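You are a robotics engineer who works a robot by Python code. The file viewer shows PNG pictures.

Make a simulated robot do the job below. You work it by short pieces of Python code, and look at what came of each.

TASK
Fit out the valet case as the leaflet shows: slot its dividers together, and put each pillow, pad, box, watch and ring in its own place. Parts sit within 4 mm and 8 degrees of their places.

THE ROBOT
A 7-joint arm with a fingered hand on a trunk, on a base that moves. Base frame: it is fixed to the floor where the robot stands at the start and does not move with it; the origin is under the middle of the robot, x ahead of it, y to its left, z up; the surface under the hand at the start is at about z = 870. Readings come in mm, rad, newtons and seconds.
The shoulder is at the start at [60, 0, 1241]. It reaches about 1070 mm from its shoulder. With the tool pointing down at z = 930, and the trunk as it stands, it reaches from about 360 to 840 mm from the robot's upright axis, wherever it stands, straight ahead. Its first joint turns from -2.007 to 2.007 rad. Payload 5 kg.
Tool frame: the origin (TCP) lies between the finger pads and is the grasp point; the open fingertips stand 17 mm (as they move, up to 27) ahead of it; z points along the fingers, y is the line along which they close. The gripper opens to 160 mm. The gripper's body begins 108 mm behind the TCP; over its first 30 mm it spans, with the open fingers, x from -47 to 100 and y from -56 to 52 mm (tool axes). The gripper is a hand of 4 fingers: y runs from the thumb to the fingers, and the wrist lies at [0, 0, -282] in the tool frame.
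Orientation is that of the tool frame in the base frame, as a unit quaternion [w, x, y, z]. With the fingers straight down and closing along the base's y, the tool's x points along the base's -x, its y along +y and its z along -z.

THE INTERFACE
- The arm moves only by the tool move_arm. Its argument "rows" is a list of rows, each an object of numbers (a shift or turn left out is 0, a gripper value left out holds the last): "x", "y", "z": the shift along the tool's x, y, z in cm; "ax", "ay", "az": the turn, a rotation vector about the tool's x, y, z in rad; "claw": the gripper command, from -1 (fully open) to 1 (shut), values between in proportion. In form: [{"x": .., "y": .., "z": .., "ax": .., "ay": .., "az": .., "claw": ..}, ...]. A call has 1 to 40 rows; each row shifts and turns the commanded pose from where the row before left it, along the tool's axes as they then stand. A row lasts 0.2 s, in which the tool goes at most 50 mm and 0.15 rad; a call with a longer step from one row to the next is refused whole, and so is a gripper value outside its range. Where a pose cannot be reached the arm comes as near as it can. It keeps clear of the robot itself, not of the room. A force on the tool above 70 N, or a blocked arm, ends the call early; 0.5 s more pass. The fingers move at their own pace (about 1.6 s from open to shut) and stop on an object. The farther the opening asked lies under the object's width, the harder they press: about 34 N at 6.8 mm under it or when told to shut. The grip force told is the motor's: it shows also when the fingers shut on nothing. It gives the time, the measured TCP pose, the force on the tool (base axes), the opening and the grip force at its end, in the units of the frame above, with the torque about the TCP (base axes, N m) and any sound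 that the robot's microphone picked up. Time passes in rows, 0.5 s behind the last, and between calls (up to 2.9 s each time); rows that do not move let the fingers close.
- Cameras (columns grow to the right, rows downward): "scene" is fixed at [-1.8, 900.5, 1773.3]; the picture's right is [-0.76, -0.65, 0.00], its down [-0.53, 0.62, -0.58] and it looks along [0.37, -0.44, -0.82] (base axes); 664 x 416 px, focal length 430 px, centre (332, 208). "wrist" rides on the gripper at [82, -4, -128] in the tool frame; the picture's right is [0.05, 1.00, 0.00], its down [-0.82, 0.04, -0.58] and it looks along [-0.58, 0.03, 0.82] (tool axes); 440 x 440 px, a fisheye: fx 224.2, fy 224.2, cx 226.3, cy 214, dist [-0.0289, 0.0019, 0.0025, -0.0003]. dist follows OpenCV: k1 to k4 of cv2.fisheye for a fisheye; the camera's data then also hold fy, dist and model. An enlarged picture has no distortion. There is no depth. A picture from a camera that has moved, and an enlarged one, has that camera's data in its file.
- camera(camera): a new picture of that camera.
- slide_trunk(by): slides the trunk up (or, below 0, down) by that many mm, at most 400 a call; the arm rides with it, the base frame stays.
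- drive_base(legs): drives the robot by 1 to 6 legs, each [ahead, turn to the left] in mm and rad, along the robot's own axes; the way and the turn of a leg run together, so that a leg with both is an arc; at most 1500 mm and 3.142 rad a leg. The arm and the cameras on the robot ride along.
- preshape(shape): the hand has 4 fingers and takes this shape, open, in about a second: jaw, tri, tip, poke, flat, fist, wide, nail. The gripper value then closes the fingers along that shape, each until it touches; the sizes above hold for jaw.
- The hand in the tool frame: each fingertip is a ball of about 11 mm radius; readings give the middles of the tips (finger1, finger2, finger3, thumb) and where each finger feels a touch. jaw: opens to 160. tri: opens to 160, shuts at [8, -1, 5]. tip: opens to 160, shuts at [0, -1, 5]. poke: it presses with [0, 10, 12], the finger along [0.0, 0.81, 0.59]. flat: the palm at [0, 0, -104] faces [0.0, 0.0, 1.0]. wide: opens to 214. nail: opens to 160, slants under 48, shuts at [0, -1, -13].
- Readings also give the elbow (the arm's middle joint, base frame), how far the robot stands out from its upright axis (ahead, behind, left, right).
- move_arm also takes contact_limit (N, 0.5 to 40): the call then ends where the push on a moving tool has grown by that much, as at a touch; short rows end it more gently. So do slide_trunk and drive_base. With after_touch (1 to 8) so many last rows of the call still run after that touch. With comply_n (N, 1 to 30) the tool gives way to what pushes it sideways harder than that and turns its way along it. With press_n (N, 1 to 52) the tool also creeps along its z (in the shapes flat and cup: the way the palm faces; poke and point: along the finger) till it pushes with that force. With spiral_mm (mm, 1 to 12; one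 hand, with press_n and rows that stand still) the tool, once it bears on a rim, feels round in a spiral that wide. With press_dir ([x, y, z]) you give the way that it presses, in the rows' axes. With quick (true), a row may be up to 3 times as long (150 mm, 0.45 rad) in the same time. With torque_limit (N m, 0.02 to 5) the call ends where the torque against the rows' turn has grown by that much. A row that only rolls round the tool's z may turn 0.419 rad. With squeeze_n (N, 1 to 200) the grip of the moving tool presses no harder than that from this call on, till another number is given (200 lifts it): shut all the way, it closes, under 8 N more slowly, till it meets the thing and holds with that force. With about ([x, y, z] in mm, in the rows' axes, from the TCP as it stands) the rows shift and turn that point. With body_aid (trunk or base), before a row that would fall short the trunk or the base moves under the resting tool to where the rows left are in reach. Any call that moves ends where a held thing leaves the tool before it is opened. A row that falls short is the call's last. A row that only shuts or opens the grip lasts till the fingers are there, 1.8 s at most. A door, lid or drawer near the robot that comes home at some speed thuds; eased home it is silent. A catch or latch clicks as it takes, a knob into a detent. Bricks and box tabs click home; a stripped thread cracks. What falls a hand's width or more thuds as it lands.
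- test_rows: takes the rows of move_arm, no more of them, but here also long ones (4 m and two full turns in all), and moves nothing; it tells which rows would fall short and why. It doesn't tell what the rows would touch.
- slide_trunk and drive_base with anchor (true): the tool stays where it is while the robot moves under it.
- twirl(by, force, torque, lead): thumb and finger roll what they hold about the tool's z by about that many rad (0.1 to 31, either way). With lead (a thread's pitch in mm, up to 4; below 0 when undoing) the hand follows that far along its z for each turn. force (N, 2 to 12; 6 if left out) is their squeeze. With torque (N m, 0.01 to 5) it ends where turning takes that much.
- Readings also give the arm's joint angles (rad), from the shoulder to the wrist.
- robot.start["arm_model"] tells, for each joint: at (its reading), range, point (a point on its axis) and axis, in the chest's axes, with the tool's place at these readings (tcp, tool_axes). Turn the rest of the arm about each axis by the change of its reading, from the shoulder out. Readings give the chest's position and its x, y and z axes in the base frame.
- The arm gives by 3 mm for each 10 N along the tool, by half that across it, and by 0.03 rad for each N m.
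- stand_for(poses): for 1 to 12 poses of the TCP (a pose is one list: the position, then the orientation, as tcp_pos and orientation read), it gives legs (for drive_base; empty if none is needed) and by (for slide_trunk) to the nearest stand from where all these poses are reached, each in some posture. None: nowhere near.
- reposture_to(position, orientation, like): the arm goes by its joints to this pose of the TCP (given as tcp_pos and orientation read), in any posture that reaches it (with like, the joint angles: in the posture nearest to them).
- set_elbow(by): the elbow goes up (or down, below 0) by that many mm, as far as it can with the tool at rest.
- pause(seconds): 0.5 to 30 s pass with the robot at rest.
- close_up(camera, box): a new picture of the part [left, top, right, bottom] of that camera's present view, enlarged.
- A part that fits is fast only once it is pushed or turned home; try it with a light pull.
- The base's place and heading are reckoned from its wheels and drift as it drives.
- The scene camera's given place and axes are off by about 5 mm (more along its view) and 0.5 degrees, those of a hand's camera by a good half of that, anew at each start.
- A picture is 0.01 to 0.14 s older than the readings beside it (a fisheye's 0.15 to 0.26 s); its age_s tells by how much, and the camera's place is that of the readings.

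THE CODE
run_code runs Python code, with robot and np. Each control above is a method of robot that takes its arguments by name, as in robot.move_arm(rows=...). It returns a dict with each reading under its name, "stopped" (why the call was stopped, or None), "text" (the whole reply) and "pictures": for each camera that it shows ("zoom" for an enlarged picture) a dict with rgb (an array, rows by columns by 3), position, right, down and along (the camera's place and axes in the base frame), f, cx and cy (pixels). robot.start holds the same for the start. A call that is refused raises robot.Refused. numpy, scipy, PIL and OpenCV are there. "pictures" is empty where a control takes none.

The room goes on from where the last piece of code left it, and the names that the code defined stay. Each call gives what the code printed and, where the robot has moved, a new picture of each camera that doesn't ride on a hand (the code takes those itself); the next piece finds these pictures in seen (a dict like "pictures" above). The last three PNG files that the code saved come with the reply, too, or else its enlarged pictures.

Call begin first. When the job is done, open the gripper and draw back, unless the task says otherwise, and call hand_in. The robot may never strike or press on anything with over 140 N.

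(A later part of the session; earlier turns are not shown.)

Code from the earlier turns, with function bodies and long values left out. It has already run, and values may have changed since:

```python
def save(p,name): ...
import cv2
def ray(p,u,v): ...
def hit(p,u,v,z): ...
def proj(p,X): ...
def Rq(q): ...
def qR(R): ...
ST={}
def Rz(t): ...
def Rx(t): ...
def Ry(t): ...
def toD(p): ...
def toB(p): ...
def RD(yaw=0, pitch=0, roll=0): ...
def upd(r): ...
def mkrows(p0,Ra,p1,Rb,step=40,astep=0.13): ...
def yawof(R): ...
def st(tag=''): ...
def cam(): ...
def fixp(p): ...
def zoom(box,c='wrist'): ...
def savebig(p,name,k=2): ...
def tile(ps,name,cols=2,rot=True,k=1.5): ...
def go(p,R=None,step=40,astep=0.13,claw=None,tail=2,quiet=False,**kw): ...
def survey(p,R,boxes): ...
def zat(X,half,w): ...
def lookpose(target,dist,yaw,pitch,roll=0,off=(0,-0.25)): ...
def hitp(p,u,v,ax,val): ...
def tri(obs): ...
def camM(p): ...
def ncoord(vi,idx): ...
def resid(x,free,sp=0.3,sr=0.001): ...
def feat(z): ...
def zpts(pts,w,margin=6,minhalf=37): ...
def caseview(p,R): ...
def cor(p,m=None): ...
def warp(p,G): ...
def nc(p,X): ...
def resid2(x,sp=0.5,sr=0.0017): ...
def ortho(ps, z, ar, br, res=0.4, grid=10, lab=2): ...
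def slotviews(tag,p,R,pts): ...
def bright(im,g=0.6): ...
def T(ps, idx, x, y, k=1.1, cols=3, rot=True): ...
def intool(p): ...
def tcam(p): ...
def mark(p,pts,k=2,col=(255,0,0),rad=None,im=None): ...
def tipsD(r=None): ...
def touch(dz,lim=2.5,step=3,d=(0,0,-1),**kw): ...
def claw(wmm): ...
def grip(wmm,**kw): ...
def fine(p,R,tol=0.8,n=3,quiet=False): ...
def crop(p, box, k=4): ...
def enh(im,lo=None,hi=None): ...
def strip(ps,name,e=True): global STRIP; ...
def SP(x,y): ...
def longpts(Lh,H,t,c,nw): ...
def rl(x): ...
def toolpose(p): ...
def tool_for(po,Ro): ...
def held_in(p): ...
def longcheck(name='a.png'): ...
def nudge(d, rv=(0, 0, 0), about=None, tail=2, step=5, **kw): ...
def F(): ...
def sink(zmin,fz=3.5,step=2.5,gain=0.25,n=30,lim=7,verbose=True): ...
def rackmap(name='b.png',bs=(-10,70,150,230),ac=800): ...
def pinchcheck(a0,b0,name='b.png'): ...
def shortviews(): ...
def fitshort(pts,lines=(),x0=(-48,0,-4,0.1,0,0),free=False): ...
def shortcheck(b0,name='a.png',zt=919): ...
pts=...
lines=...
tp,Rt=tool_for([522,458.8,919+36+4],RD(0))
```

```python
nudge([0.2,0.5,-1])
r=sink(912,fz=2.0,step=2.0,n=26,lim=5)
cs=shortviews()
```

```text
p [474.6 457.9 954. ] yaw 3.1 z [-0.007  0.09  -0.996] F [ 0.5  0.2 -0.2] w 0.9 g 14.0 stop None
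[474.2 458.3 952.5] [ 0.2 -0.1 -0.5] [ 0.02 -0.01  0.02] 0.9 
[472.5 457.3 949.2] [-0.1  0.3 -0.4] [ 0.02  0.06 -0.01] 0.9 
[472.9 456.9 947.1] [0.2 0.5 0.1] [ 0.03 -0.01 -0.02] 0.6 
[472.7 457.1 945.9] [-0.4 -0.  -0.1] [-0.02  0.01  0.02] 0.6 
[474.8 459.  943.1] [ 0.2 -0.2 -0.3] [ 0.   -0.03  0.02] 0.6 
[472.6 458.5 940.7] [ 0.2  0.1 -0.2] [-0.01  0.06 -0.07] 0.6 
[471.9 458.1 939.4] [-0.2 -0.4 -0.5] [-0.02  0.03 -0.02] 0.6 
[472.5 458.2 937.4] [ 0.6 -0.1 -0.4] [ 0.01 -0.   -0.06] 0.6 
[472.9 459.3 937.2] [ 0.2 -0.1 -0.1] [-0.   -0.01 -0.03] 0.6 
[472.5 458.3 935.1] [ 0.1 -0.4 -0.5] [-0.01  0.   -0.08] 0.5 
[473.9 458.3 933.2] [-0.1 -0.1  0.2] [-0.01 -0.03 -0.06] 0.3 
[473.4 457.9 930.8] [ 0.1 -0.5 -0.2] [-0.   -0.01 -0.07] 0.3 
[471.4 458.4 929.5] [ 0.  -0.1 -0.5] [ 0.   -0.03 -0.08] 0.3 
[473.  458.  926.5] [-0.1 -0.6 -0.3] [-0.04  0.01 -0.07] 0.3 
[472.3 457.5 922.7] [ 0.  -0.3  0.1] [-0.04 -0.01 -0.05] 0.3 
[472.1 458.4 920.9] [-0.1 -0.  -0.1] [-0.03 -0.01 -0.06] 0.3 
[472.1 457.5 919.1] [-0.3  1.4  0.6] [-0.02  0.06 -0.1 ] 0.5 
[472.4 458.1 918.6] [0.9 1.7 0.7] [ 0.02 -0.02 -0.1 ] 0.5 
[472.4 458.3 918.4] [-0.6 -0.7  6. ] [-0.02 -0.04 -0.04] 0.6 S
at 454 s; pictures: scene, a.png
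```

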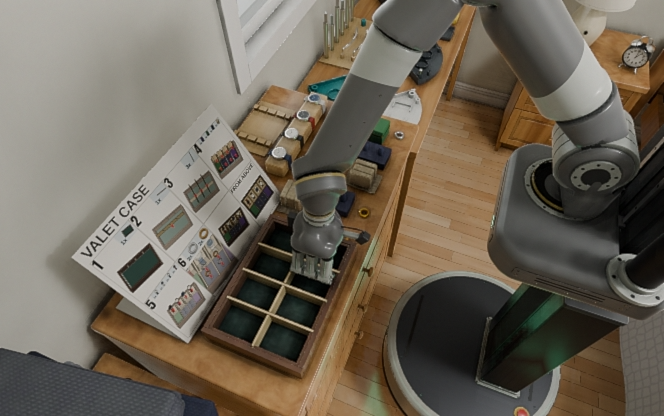

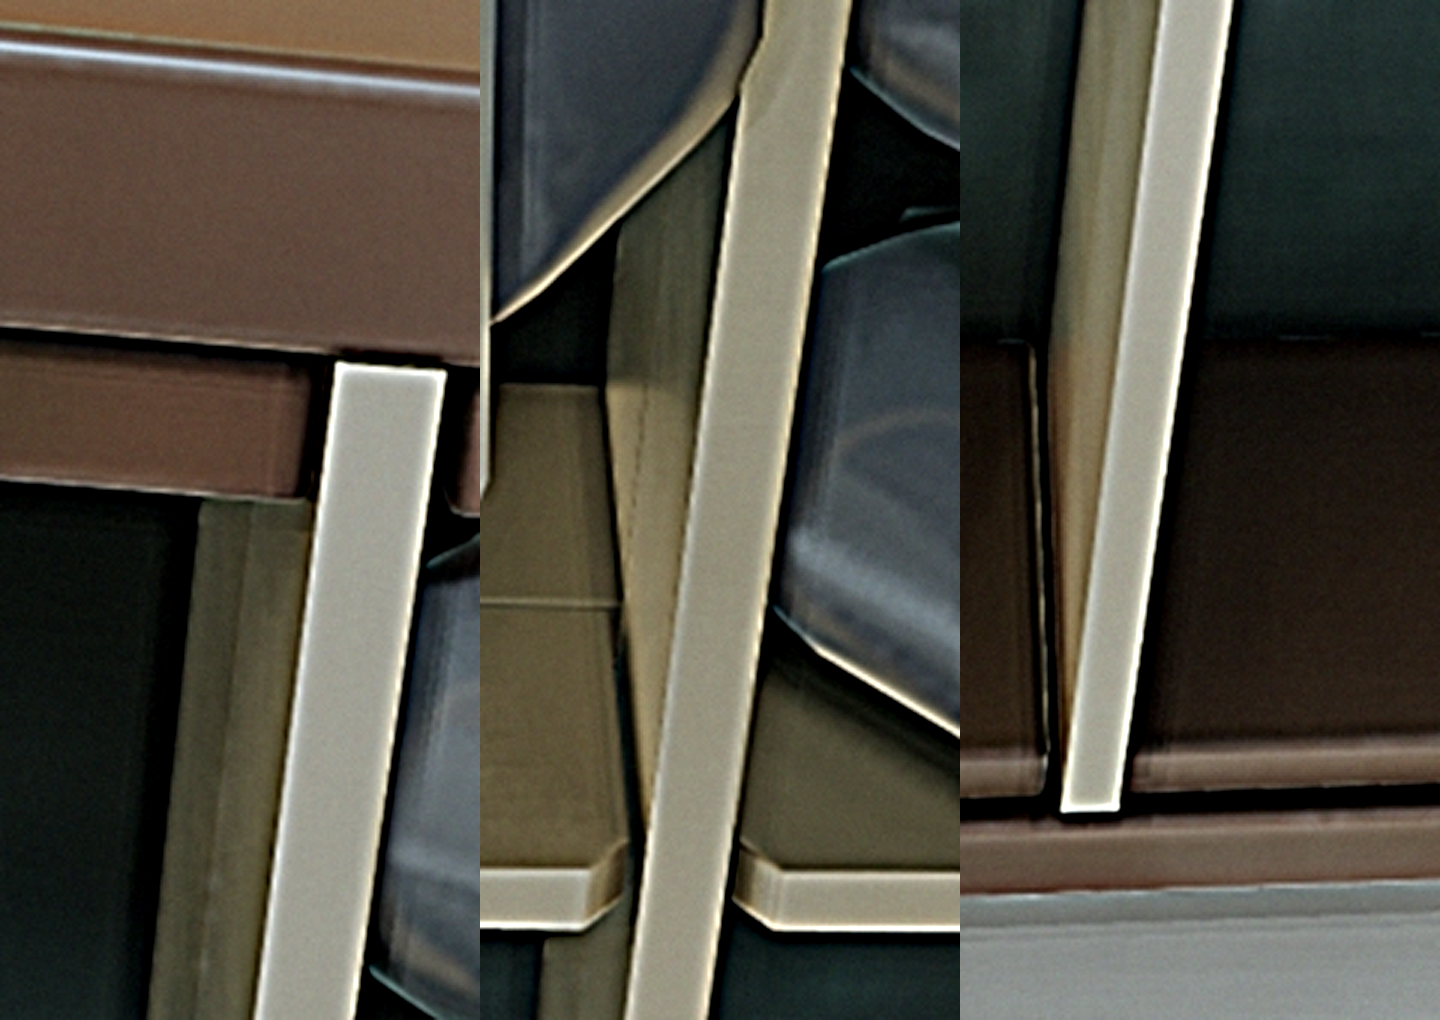

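```python
nudge([0,0,1.5]);grip(14);nudge([0,0,45],step=10)
go([540,528,1010],RD(0),quiet=True);grip(160)
go([590,528,1030],RD(0),tail=3)
w=cam();W=cor(w)
zs=[zat([a,b,915],42,W) for a in(470,575) for b in(430,528,626)]
tile([ortho([w]+zs,919,(400,650),(360,700),res=0.27,grid=10,lab=2)],'a.png',cols=1,rot=False,k=1)
PV=[]
for p in([600,230,1040],[600,40,1040],[690,140,1040]):
    go(p,RD(0),tail=3);w=cam();W=cor(w)
    PV.append((w,[]))
    for a,b in ([(505,280),(600,285),(465,175),(600,170)] if p[1]>200 else [(470,85),(600,80),(520,-15),(605,-25)] if p[1]<100 else [(600,285),(600,170),(600,80),(605,-25),(705,190),(705,110),(705,30),(705,-50)]):
        PV[-1][1].append(zat([a,b,895],42,W))
tile([ortho([PV[0][0],PV[1][0]]+PV[0][1]+PV[1][1],874,(400,680),(-110,390),res=0.33,grid=10,lab=2)],'b.png',cols=1,rot=False,k=1)
```

```text
p [472.5 458.4 919.1] yaw 3.4 z [-0.005  0.087 -0.996] F [ 0.2  0.3 -1. ] w 0.5 g 14.1 stop None
 p [470.7 458.1 963.8] yaw 3.7 z [-0.007  0.089 -0.996] F [-0.3 -0.3 -0.1] w 13.8 g 0.0 stop None
 p [ 589.7  528.8 1028.1] yaw -0.1 z [-0.    -0.002 -1.   ] F [ 0.2 -0.1  0.4] w 159.3 g 0.1 stop None
 p [ 601.1  228.9 1041.1] yaw -0.1 z [ 0.  0. -1.] F [-0.1 -0.2  0.1] w 159.3 g 0.0 stop None
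 p [ 598.3   35.3 1042.1] yaw -0.1 z [ 0.  0. -1.] F [ 0.2 -0.6  0.2] w 159.3 g 0.1 stop None
 p [ 693.   144.  1038.6] yaw -0.1 z [-0.    -0.002 -1.   ] F [ 0.3 -0.  -0.2] w 159.3 g 0.1 stop None
at 468 s; pictures: scene, a.png, b.png
```

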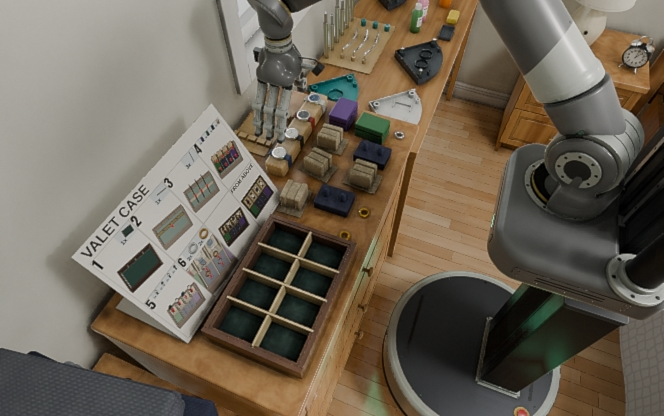

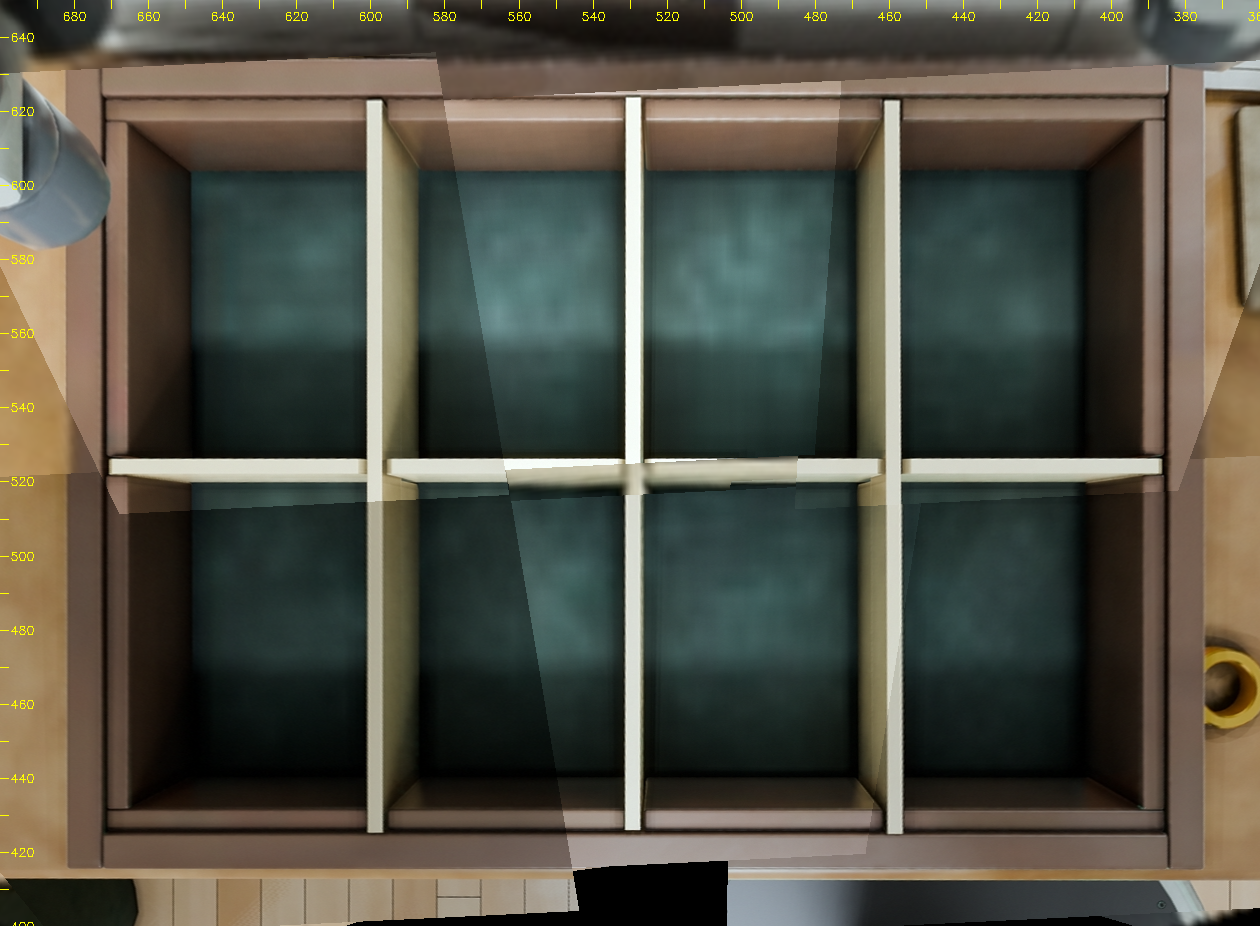

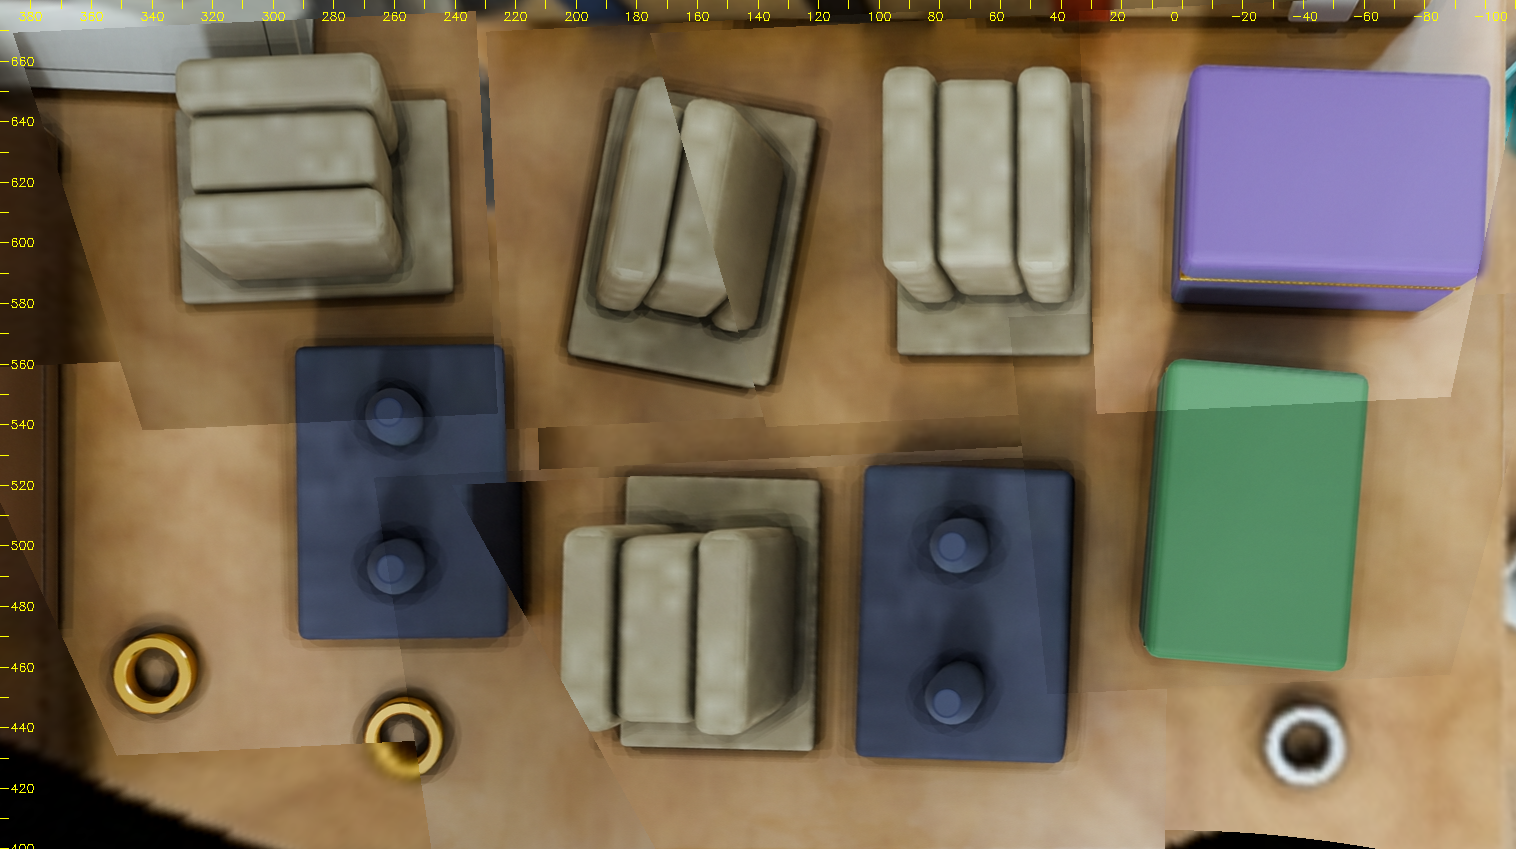

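```python
go([560,120,1020],RD(0),quiet=True)
go([470,130,980],RD(0,-25),tail=3)
w=cam();W=cor(w)
SV=[zat(X,34,W) for X in([478,71,890],[478,152,895],[507,-20,895],[608,61,900])]
tile(SV,'a.png',k=1.6)
tile([PV[1][1][0],PV[0][1][2],PV[1][1][2],PV[1][1][1]],'b.png',k=1.6)
```

```text
p [465.1 126.9 979. ] yaw -0.1 z [ 0.422  0.007 -0.906] F [0.2 0.1 0.3] w 159.3 g 0.1 stop None
at 470 s; pictures: scene, a.png, b.png
```

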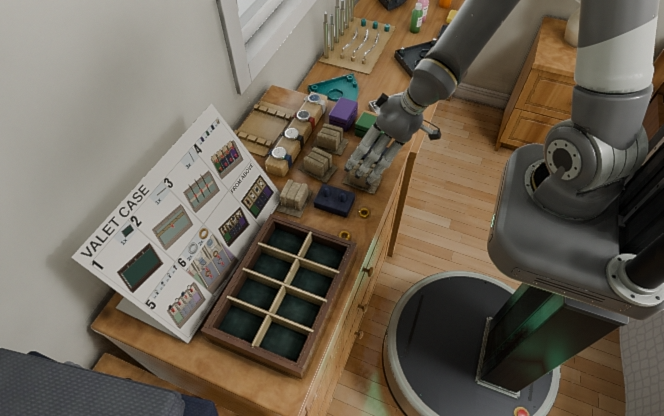

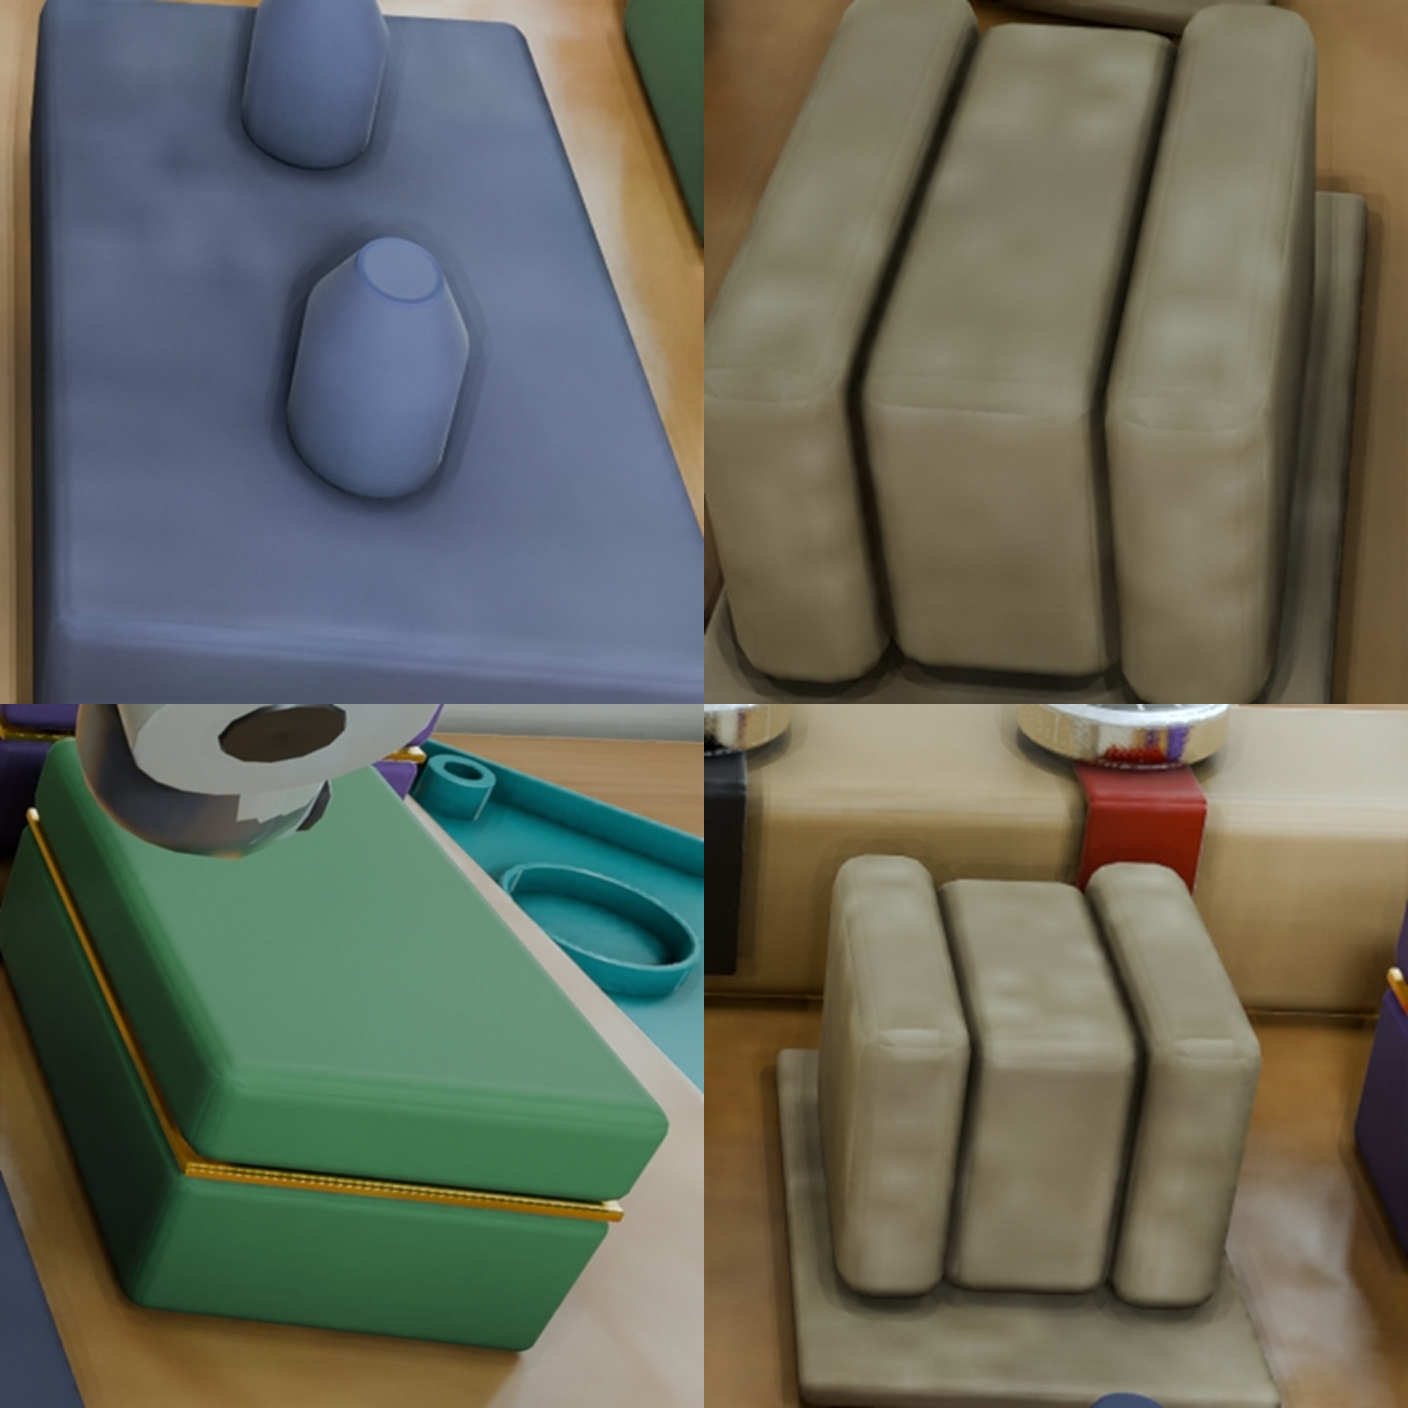

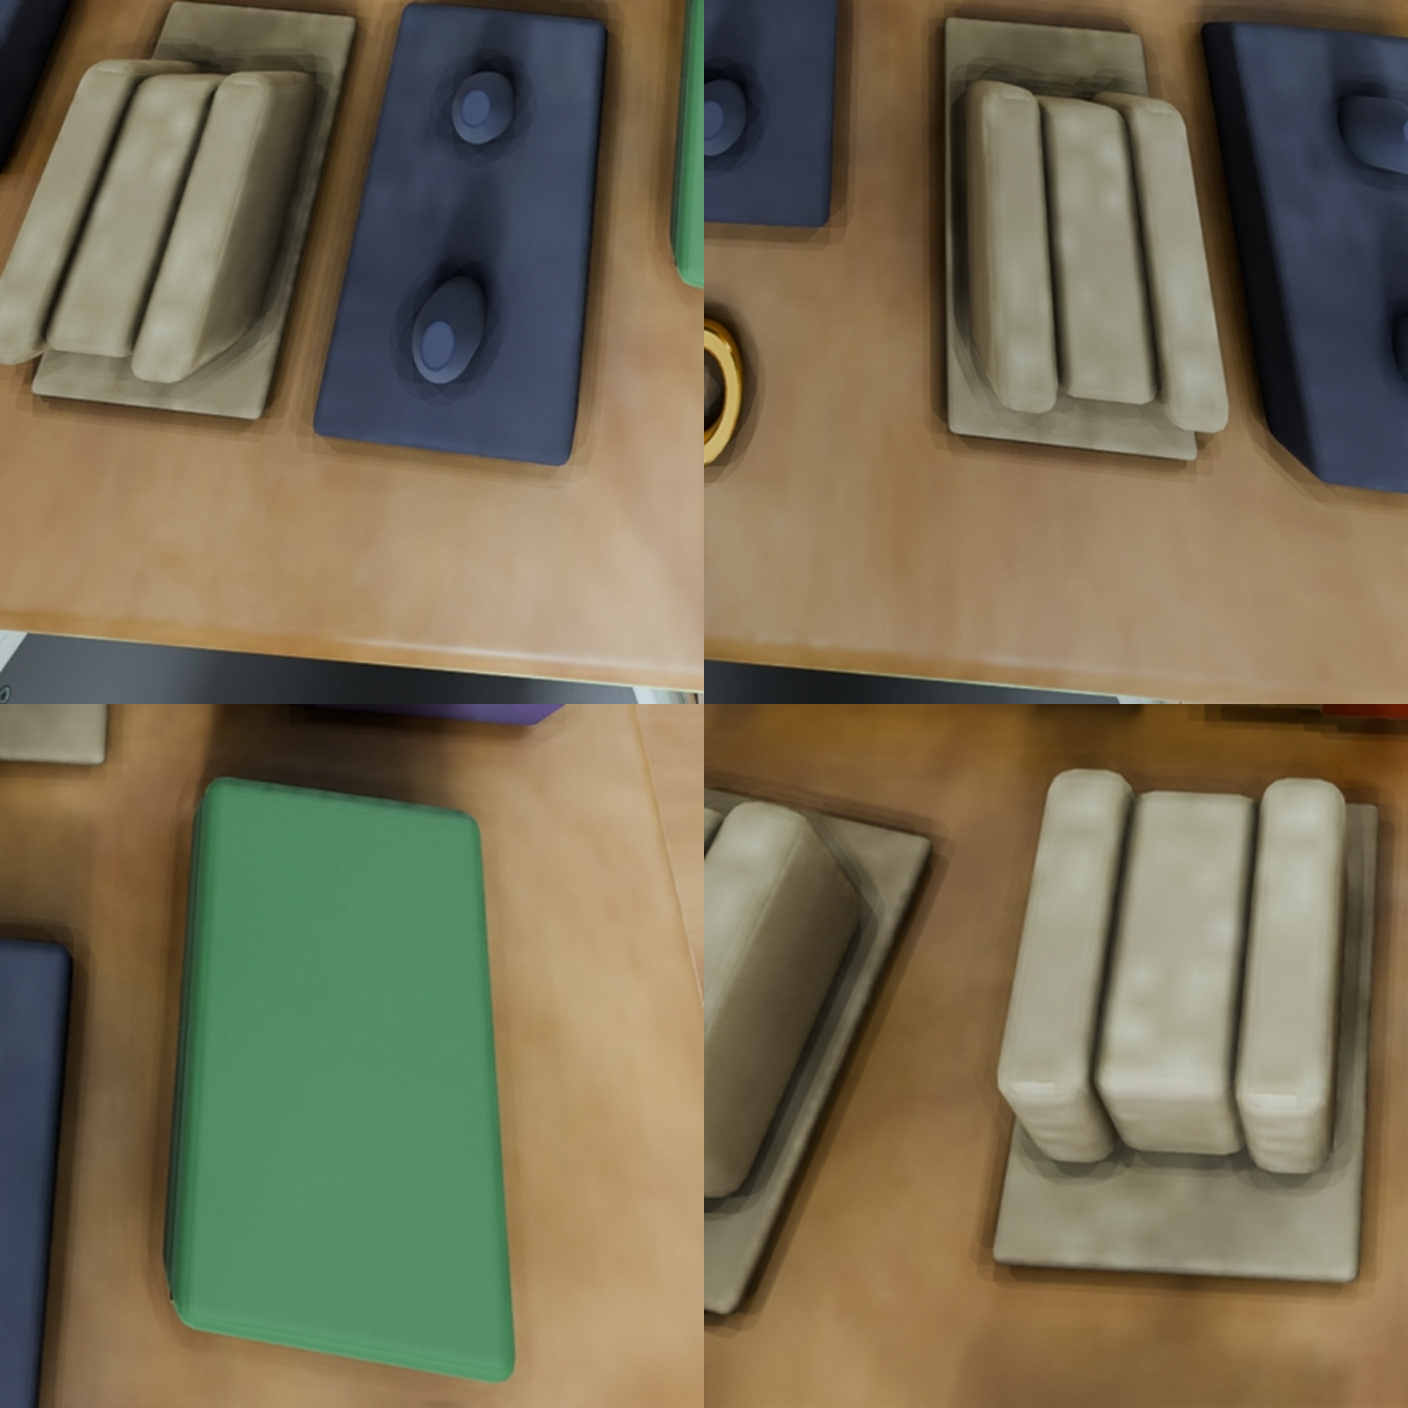

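```python
TV=[PV[1][1][0],PV[0][1][2],PV[1][1][2],PV[1][1][1]]
def A_(x,y): return T(SV,None,x,y,k=1.6,cols=2)
def B_(x,y): return T(TV,None,x,y,k=1.6,cols=2)
print('peg top',tri([A_(399,270),B_(437,346)]))
print('pad top back right',tri([A_(524,28),B_(604,20)]))
print('pad top back left',tri([A_(46,0),B_(406,3)]))
print('green top front right',tri([A_(668,1112),B_(514,1382)]))
print('green top front left',tri([A_(222,1075),B_(180,1322)]))
print('pillow lobe front',tri([A_(1205,1047),B_(1272,1102)]),tri([A_(911,1037),B_(1033,1090)]))
print('pillow mid front',tri([A_(1055,1062),B_(1167,1088)]))
print('pillow base FL',tri([A_(800,1392),B_(995,1259)]))
print('green bottom FR',hit(*A_(531,1350),872),'FL',hit(*A_(133,1303),872))
pc=tri([A_(399,270),B_(437,346)])[0]
for n,(x,y) in dict(topL=(356,265),topR=(444,278),shL=(308,297),shR=(469,350),baseL=(288,405),baseR=(448,440),baseF=(380,497)).items():
    p,u,v=A_(x,y);d=ray(p,u,v);o=p['position'];t=((pc-o)[:2]@d[:2])/(d[:2]@d[:2]);X=o+t*d
    print(n,'r',np.linalg.norm((X-pc)[:2]).round(2),'z',X[2].round(1))
grip(12)
go([500,300,1000],RD(0),quiet=True);go([440,305,930],RD(0))
r=touch(45,lim=2.5,step=2);print(r.get('touch'))
go(ST['p']+[0,0,70],step=20)
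```

```text
peg top (array([457.949,  70.237, 919.414]), [array([-2.2, -0.9]), array([0.8, 0.6])])
pad top back right (array([523.879,  36.006, 893.857]), [array([1. , 0.4]), array([-0.4, -0.3])])
pad top back left (array([525.665,  99.638, 893.392]), [array([-2.7, -1.3]), array([1.1, 0.5])])
green top front right (array([467.06 , -41.075, 918.221]), [array([-1.5, -0.3]), array([0.9, 0.9])])
green top front left (array([471.254,  13.488, 916.933]), [array([-2.3, -0.7]), array([1.4, 1.3])])
pillow lobe front (array([580.769,  44.729, 917.38 ]), [array([-1.7, -0.6]), array([1.3, 0.7])]) (array([580.968,  82.866, 917.112]), [array([-2.8, -1.3]), array([2.3, 1.1])])
pillow mid front (array([583.728,  62.681, 912.349]), [array([-4.2, -1.7]), array([3.3, 1.6])])
pillow base FL (array([564.558,  95.029, 870.172]), [array([-3.4, -1.6]), array([2.6, 1.2])])
green bottom FR [464.497 -40.178 872.   ] FL [468.941  14.817 872.   ]
topL r 4.31 z 918.4
topR r 3.78 z 920.4
shL r 8.16 z 912.4
shR r 7.54 z 912.5
baseL r 8.06 z 896.0
baseR r 7.78 z 899.2
baseF r 2.82 z 886.7
 p [441.  307.4 931.3] yaw 0.3 z [ 0.002  0.002 -1.   ] F [-0.1 -0.1 -0.9] w 11.7 g 0.0 stop None
 p [441.2 303.5 889.5] yaw 0.3 z [ 0.002 -0.    -1.   ] F [-0.2 -1.2  1.4] w 11.8 g 0.0 stop stopped in row 23: the force on the tool changed by as much as was asked; the commanded pose now lies on the row's line, as far along as the tool got
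[None, None, None, [3.6, -21.0, 18.5]]
 p [439.1 304.8 960.7] yaw 0.3 z [ 0.002  0.002 -1.   ] F [ 0.2 -0.5  0.5] w 11.8 g 0.0 stop None
at 484 s; pictures: scene
```

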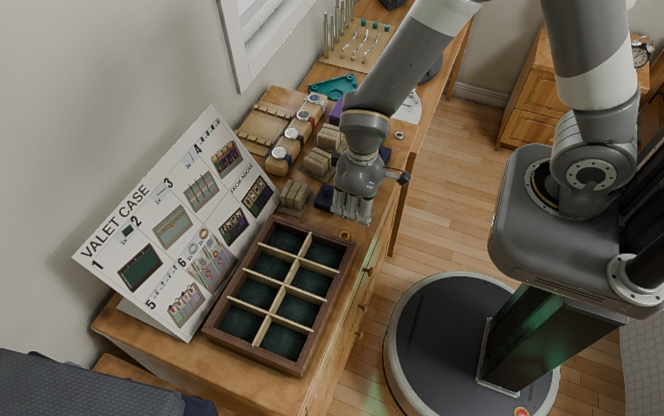

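```python
def rectpts(c,yaw,la,lb,z):
    Q=Rz(np.radians(yaw));return np.array([np.r_[c[:2],z]+Q@np.array([sa*la/2,sb*lb/2,0]) for sa,sb in((1,1),(1,-1),(-1,-1),(-1,1))])
def oview(ps,z,c,half=(55,55),res=0.16,polys=(),tips=False,g=0.75,grid=5):
    ps=[dict(p,rgb=bright(np.asarray(p['rgb']),g)) for p in ps]
    ar=(c[0]-half[0],c[0]+half[0]);br=(c[1]-half[1],c[1]+half[1])
    im=ortho(ps,z,ar,br,res=res,grid=grid,lab=2)
    px=lambda X:(int(round((br[1]-X[1])/res)),int(round((ar[1]-X[0])/res)))
    for P in polys:
        for i in range(len(P)):
            A=np.array(px(P[i]));B=np.array(px(P[(i+1)%len(P)]))
            for t0,t1 in((0,.08),(.3,.36),(.64,.7),(.92,1)):
                cv2.line(im,tuple((A+(B-A)*t0).round().astype(int).tolist()),tuple((A+(B-A)*t1).round().astype(int).tolist()),(255,0,0),1)
    if tips:
        tp,R=toolpose(ps[0])
        for t,rad in zip(ST['r']['fingertips'],(11,11,11,12.5)): cv2.circle(im,px(tp+R@np.array(t)),int(rad/res),(0,255,255),1)
    return im
def lookat(c,z,yaw=0,la=89,lb=63.5,name='a.png',half=(58,58),z2=None,l2=(55,54)):
    w=cam();W=cor(w);zz=zpts(np.vstack([rectpts(c,yaw,la+14,lb+14,z),rectpts(c,yaw,la,lb,z2 or z)]),W,minhalf=20)
    ims=[oview([zz],z,c,half,polys=[rectpts(c,yaw,la,lb,z)])]
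    if z2: ims.append(oview([zz],z2,c,half,polys=[rectpts(c,yaw,l2[0],l2[1],z2)],tips=True))
    tile(ims,name,cols=len(ims),rot=False,k=1)
    print('tool',toolpose(zz)[0].round(1))
    return zz
go([560,150,1000],RD(-45),quiet=True);grip(90)
go([608,30,975],RD(-90,0,-5),tail=3)
zz=lookat((608,61.5),873,z2=919)
```

```text
p [608.2  29.  971.3] yaw -89.7 z [ 0.085  0.003 -0.996] F [-0.  -0.2 -0.2] w 91.0 g 0.1 stop None
tool [606.8  28.5 971.3]
at 489 s; pictures: scene, a.png
```

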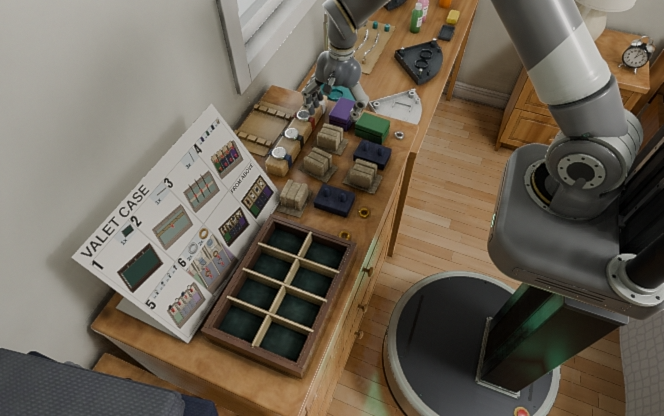

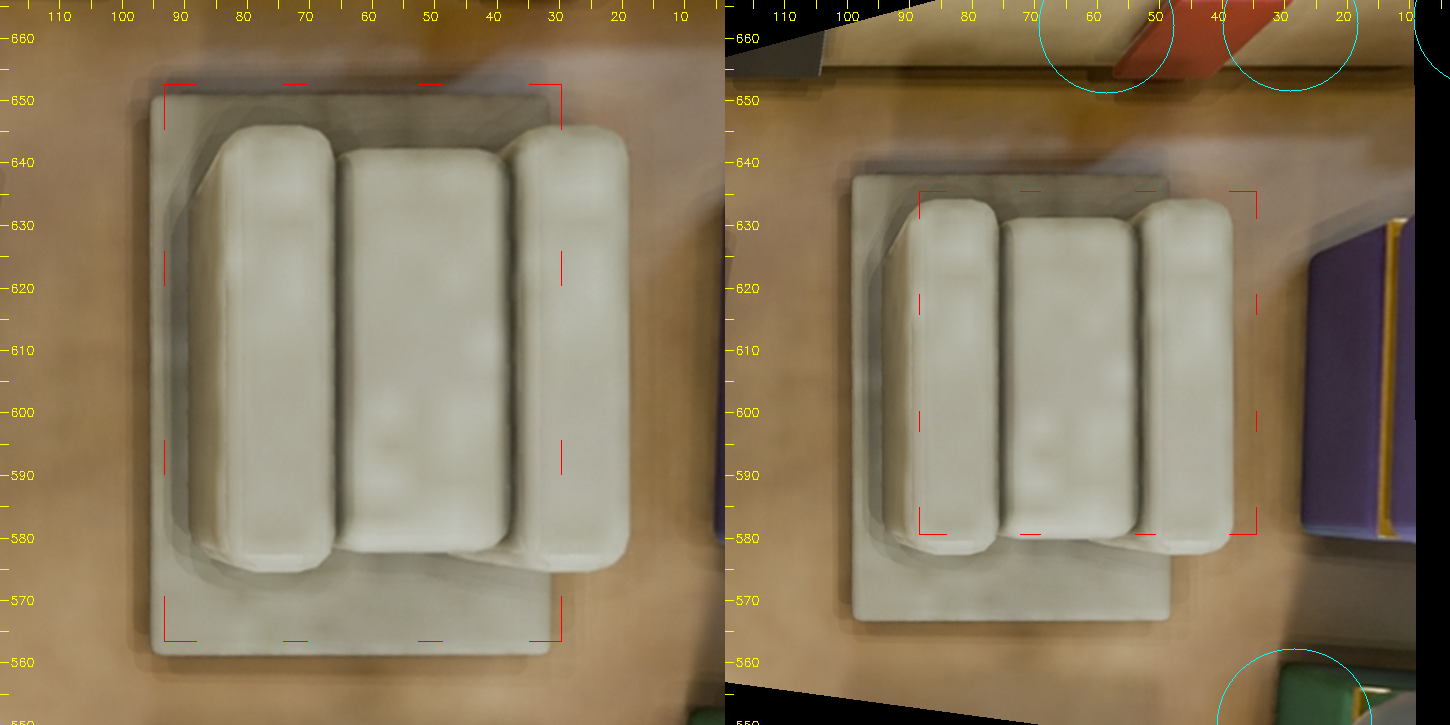

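```python
def pick(c,zg,R,wopen,wgrip,sq=12,zh=None,lim=2.5):
    zh=zh or zg+28
    grip(wopen)
    go([c[0],c[1],zh+10],R,quiet=True);fine([c[0],c[1],zh],R,tol=1.3)
    r=touch(ST['p'][2]-zg,lim=lim,step=3);st();print('touch',r.get('touch'))
    if r['stopped'] and ST['p'][2]>zg+2.5: return False
    r=upd(robot.move_arm(rows=[dict(claw=claw(wgrip)),{},{},{}],squeeze_n=sq));st();print(r.get('touch'),r['fingertips'])
    return True
ok=pick((607,64),917.5,RD(-90,0,-3),68,46)
if ok:
    r=go(ST['p']+[0,0,20],step=4,tail=2);print(r.get('touch'))
w=cam();savebig(w,'a.png')
```

```text
p [607.6  64.1 946.1] yaw -90.2 z [ 0.054  0.004 -0.999] F [ 0.  -0.3 -0. ] w 67.6 g 0.1 stop None
 p [607.9  64.5 916.5] yaw -90.1 z [ 0.054  0.004 -0.999] F [ 1.3 -0.3 -0.4] w 67.6 g 0.0 stop None
touch None
 p [607.8  64.5 916.8] yaw -90.1 z [ 0.052  0.006 -0.999] F [0.2 0.1 0.3] w 50.6 g 11.9 stop None
[[24.3, 30.3, 6.1], [0.0, 26.3, 6.5], [-29.9, 29.5, 6.6], [0.0, -27.0, 5.3]] [[29.7, 36.5, 6.2], [-0.4, 35.5, 5.6], [-30.0, 37.0, 6.3], [0.5, -36.2, 4.1]]
 p [607.2  66.4 937.5] yaw -90.1 z [ 0.052  0.006 -0.999] F [-0.   0.4 -0.5] w 50.6 g 12.5 stop None
[[25.1, 28.9, 5.9], [0.2, 26.7, 6.5], [-28.9, 28.3, 6.4], [0.0, -27.2, 5.3]]
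at 500 s; pictures: scene, a.png
```

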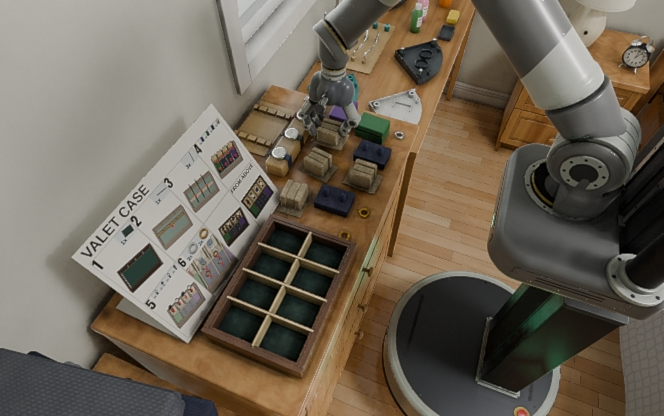

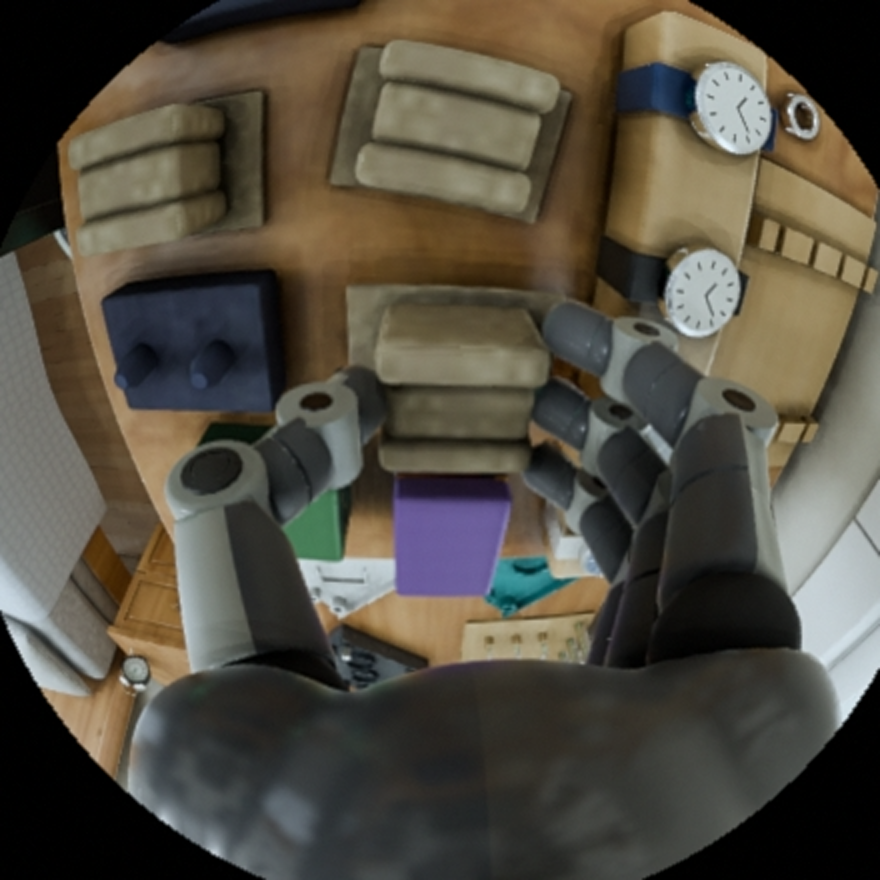

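```python
CA=523.0;CB=528.2
CELLB=[CB+104.1,CB+34.7,CB-34.7,CB-104.1];AF=CA-47.5;AB=CA+47.5
Rp=ST['R'].copy();Rp=RD(-90,0,-3)
DZ=916.8-873   # TCP above the top of the base plate
go(ST['p']+[0,0,45],step=10,quiet=True)
go([590,250,990],Rp,step=25,quiet=True)
go([AB,CELLB[3],990],Rp,step=25,quiet=True)
fine([AB+1,CELLB[3],919+3+8+DZ],Rp,tol=1.3)
def cellcheck(c,dz,la=89.5,lb=63.8,name='a.png',cen=None,half=(56,42)):
    w=cam();W=cor(w);tp,R=toolpose(w);zb=tp[2]-dz
    zz=zpts(np.vstack([rectpts(c,0,104,78,919),rectpts(c,0,la,lb,zb)]),W,minhalf=20)
    tp,R=toolpose(zz);zb=tp[2]-dz
    print('tool',tp.round(1),'yaw',round(yawof(R),2),'zb',round(zb,1))
    ims=[oview([zz],919,c,half,res=0.12,polys=[rectpts(c,0,91,65.5,919)],g=0.7,grid=2),oview([zz],zb,c,half,res=0.12,polys=[rectpts(c,0,la,lb,919)],g=0.7,grid=2)]
    tile(ims,name,rot=False,k=1)
    return w,zz
w,zz=cellcheck((AB,CELLB[3]),DZ);savebig(w,'b.png')
```

```text
p [570.4 424.7 973.5] yaw -89.9 z [ 0.058  0.002 -0.998] F [-0.2  0.1 -0.3] w 50.3 g 12.1 stop None
tool [570.7 424.1 973.8] yaw -90.03 zb 930.0
at 509 s; pictures: scene, a.png, b.png
```

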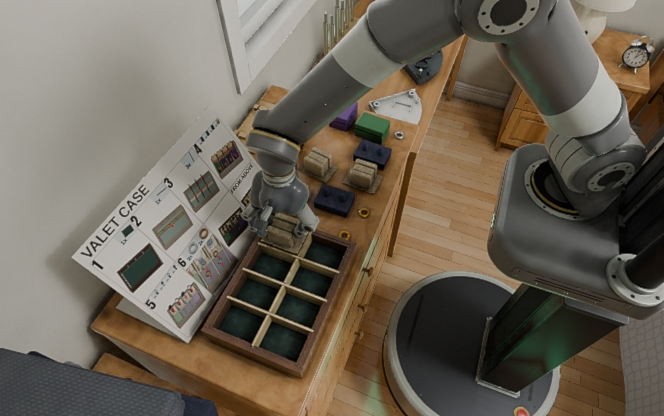

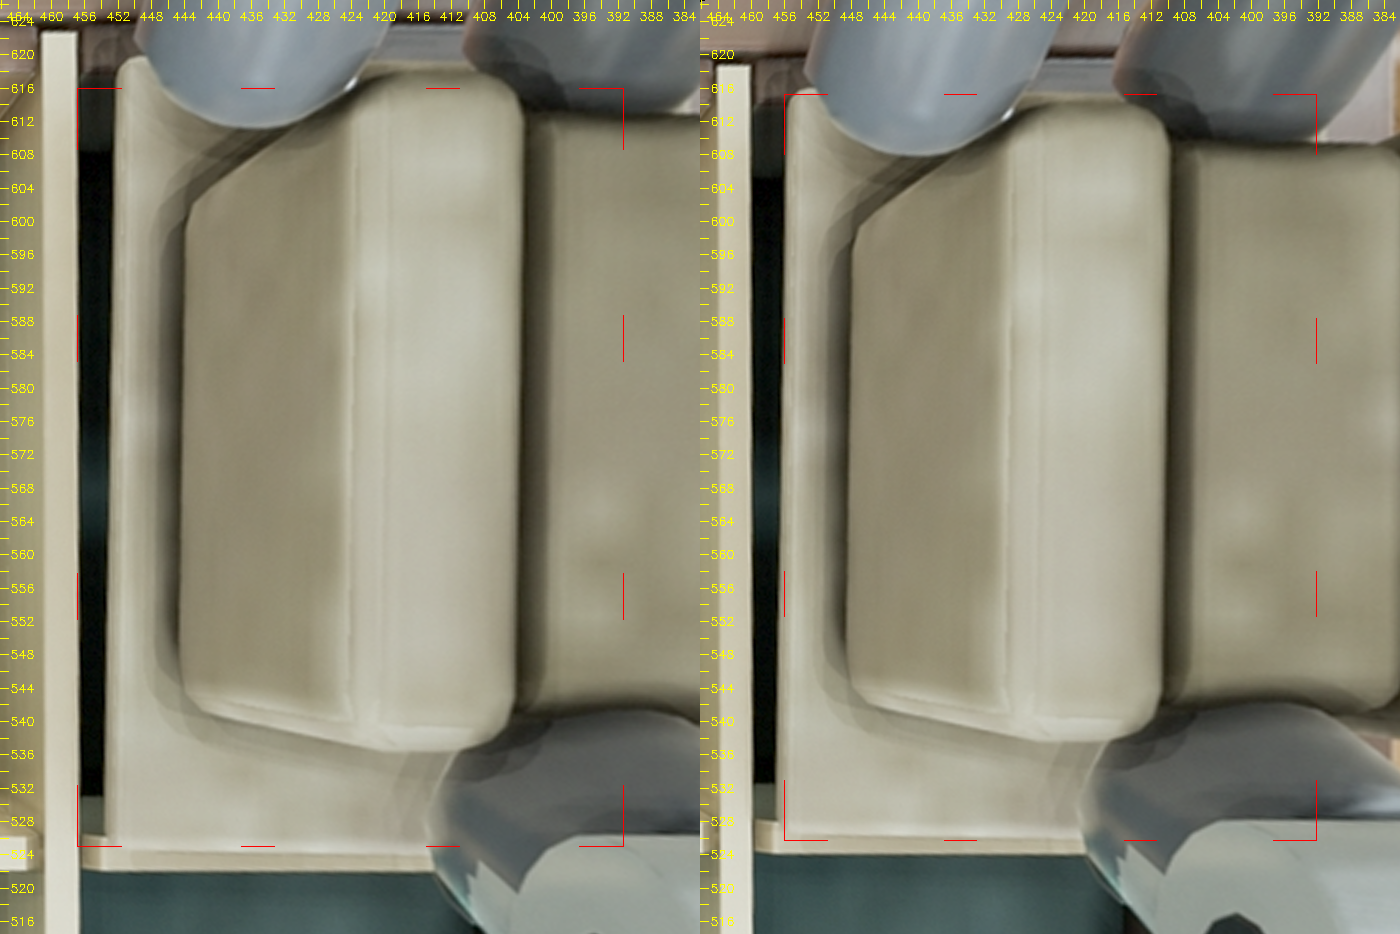

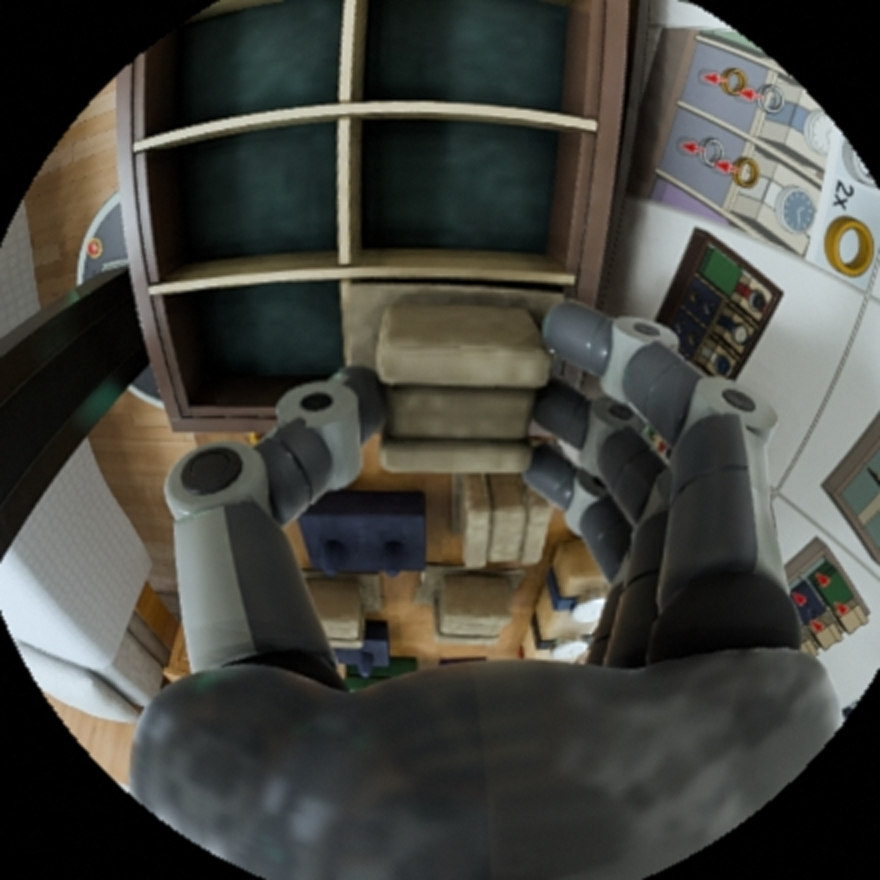

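```python
nudge([0.3,0.65,-5],rv=(0,0,0.9))
w,zz=cellcheck((AB,CELLB[3]),DZ)
```

```text
p [571.1 423.  967.4] yaw -89.4 z [ 0.055  0.003 -0.998] F [ 0.3  0.4 -1. ] w 50.3 g 11.4 stop None
tool [570.8 423.5 968.5] yaw -89.39 zb 924.7
at 510 s; pictures: scene, a.png
```

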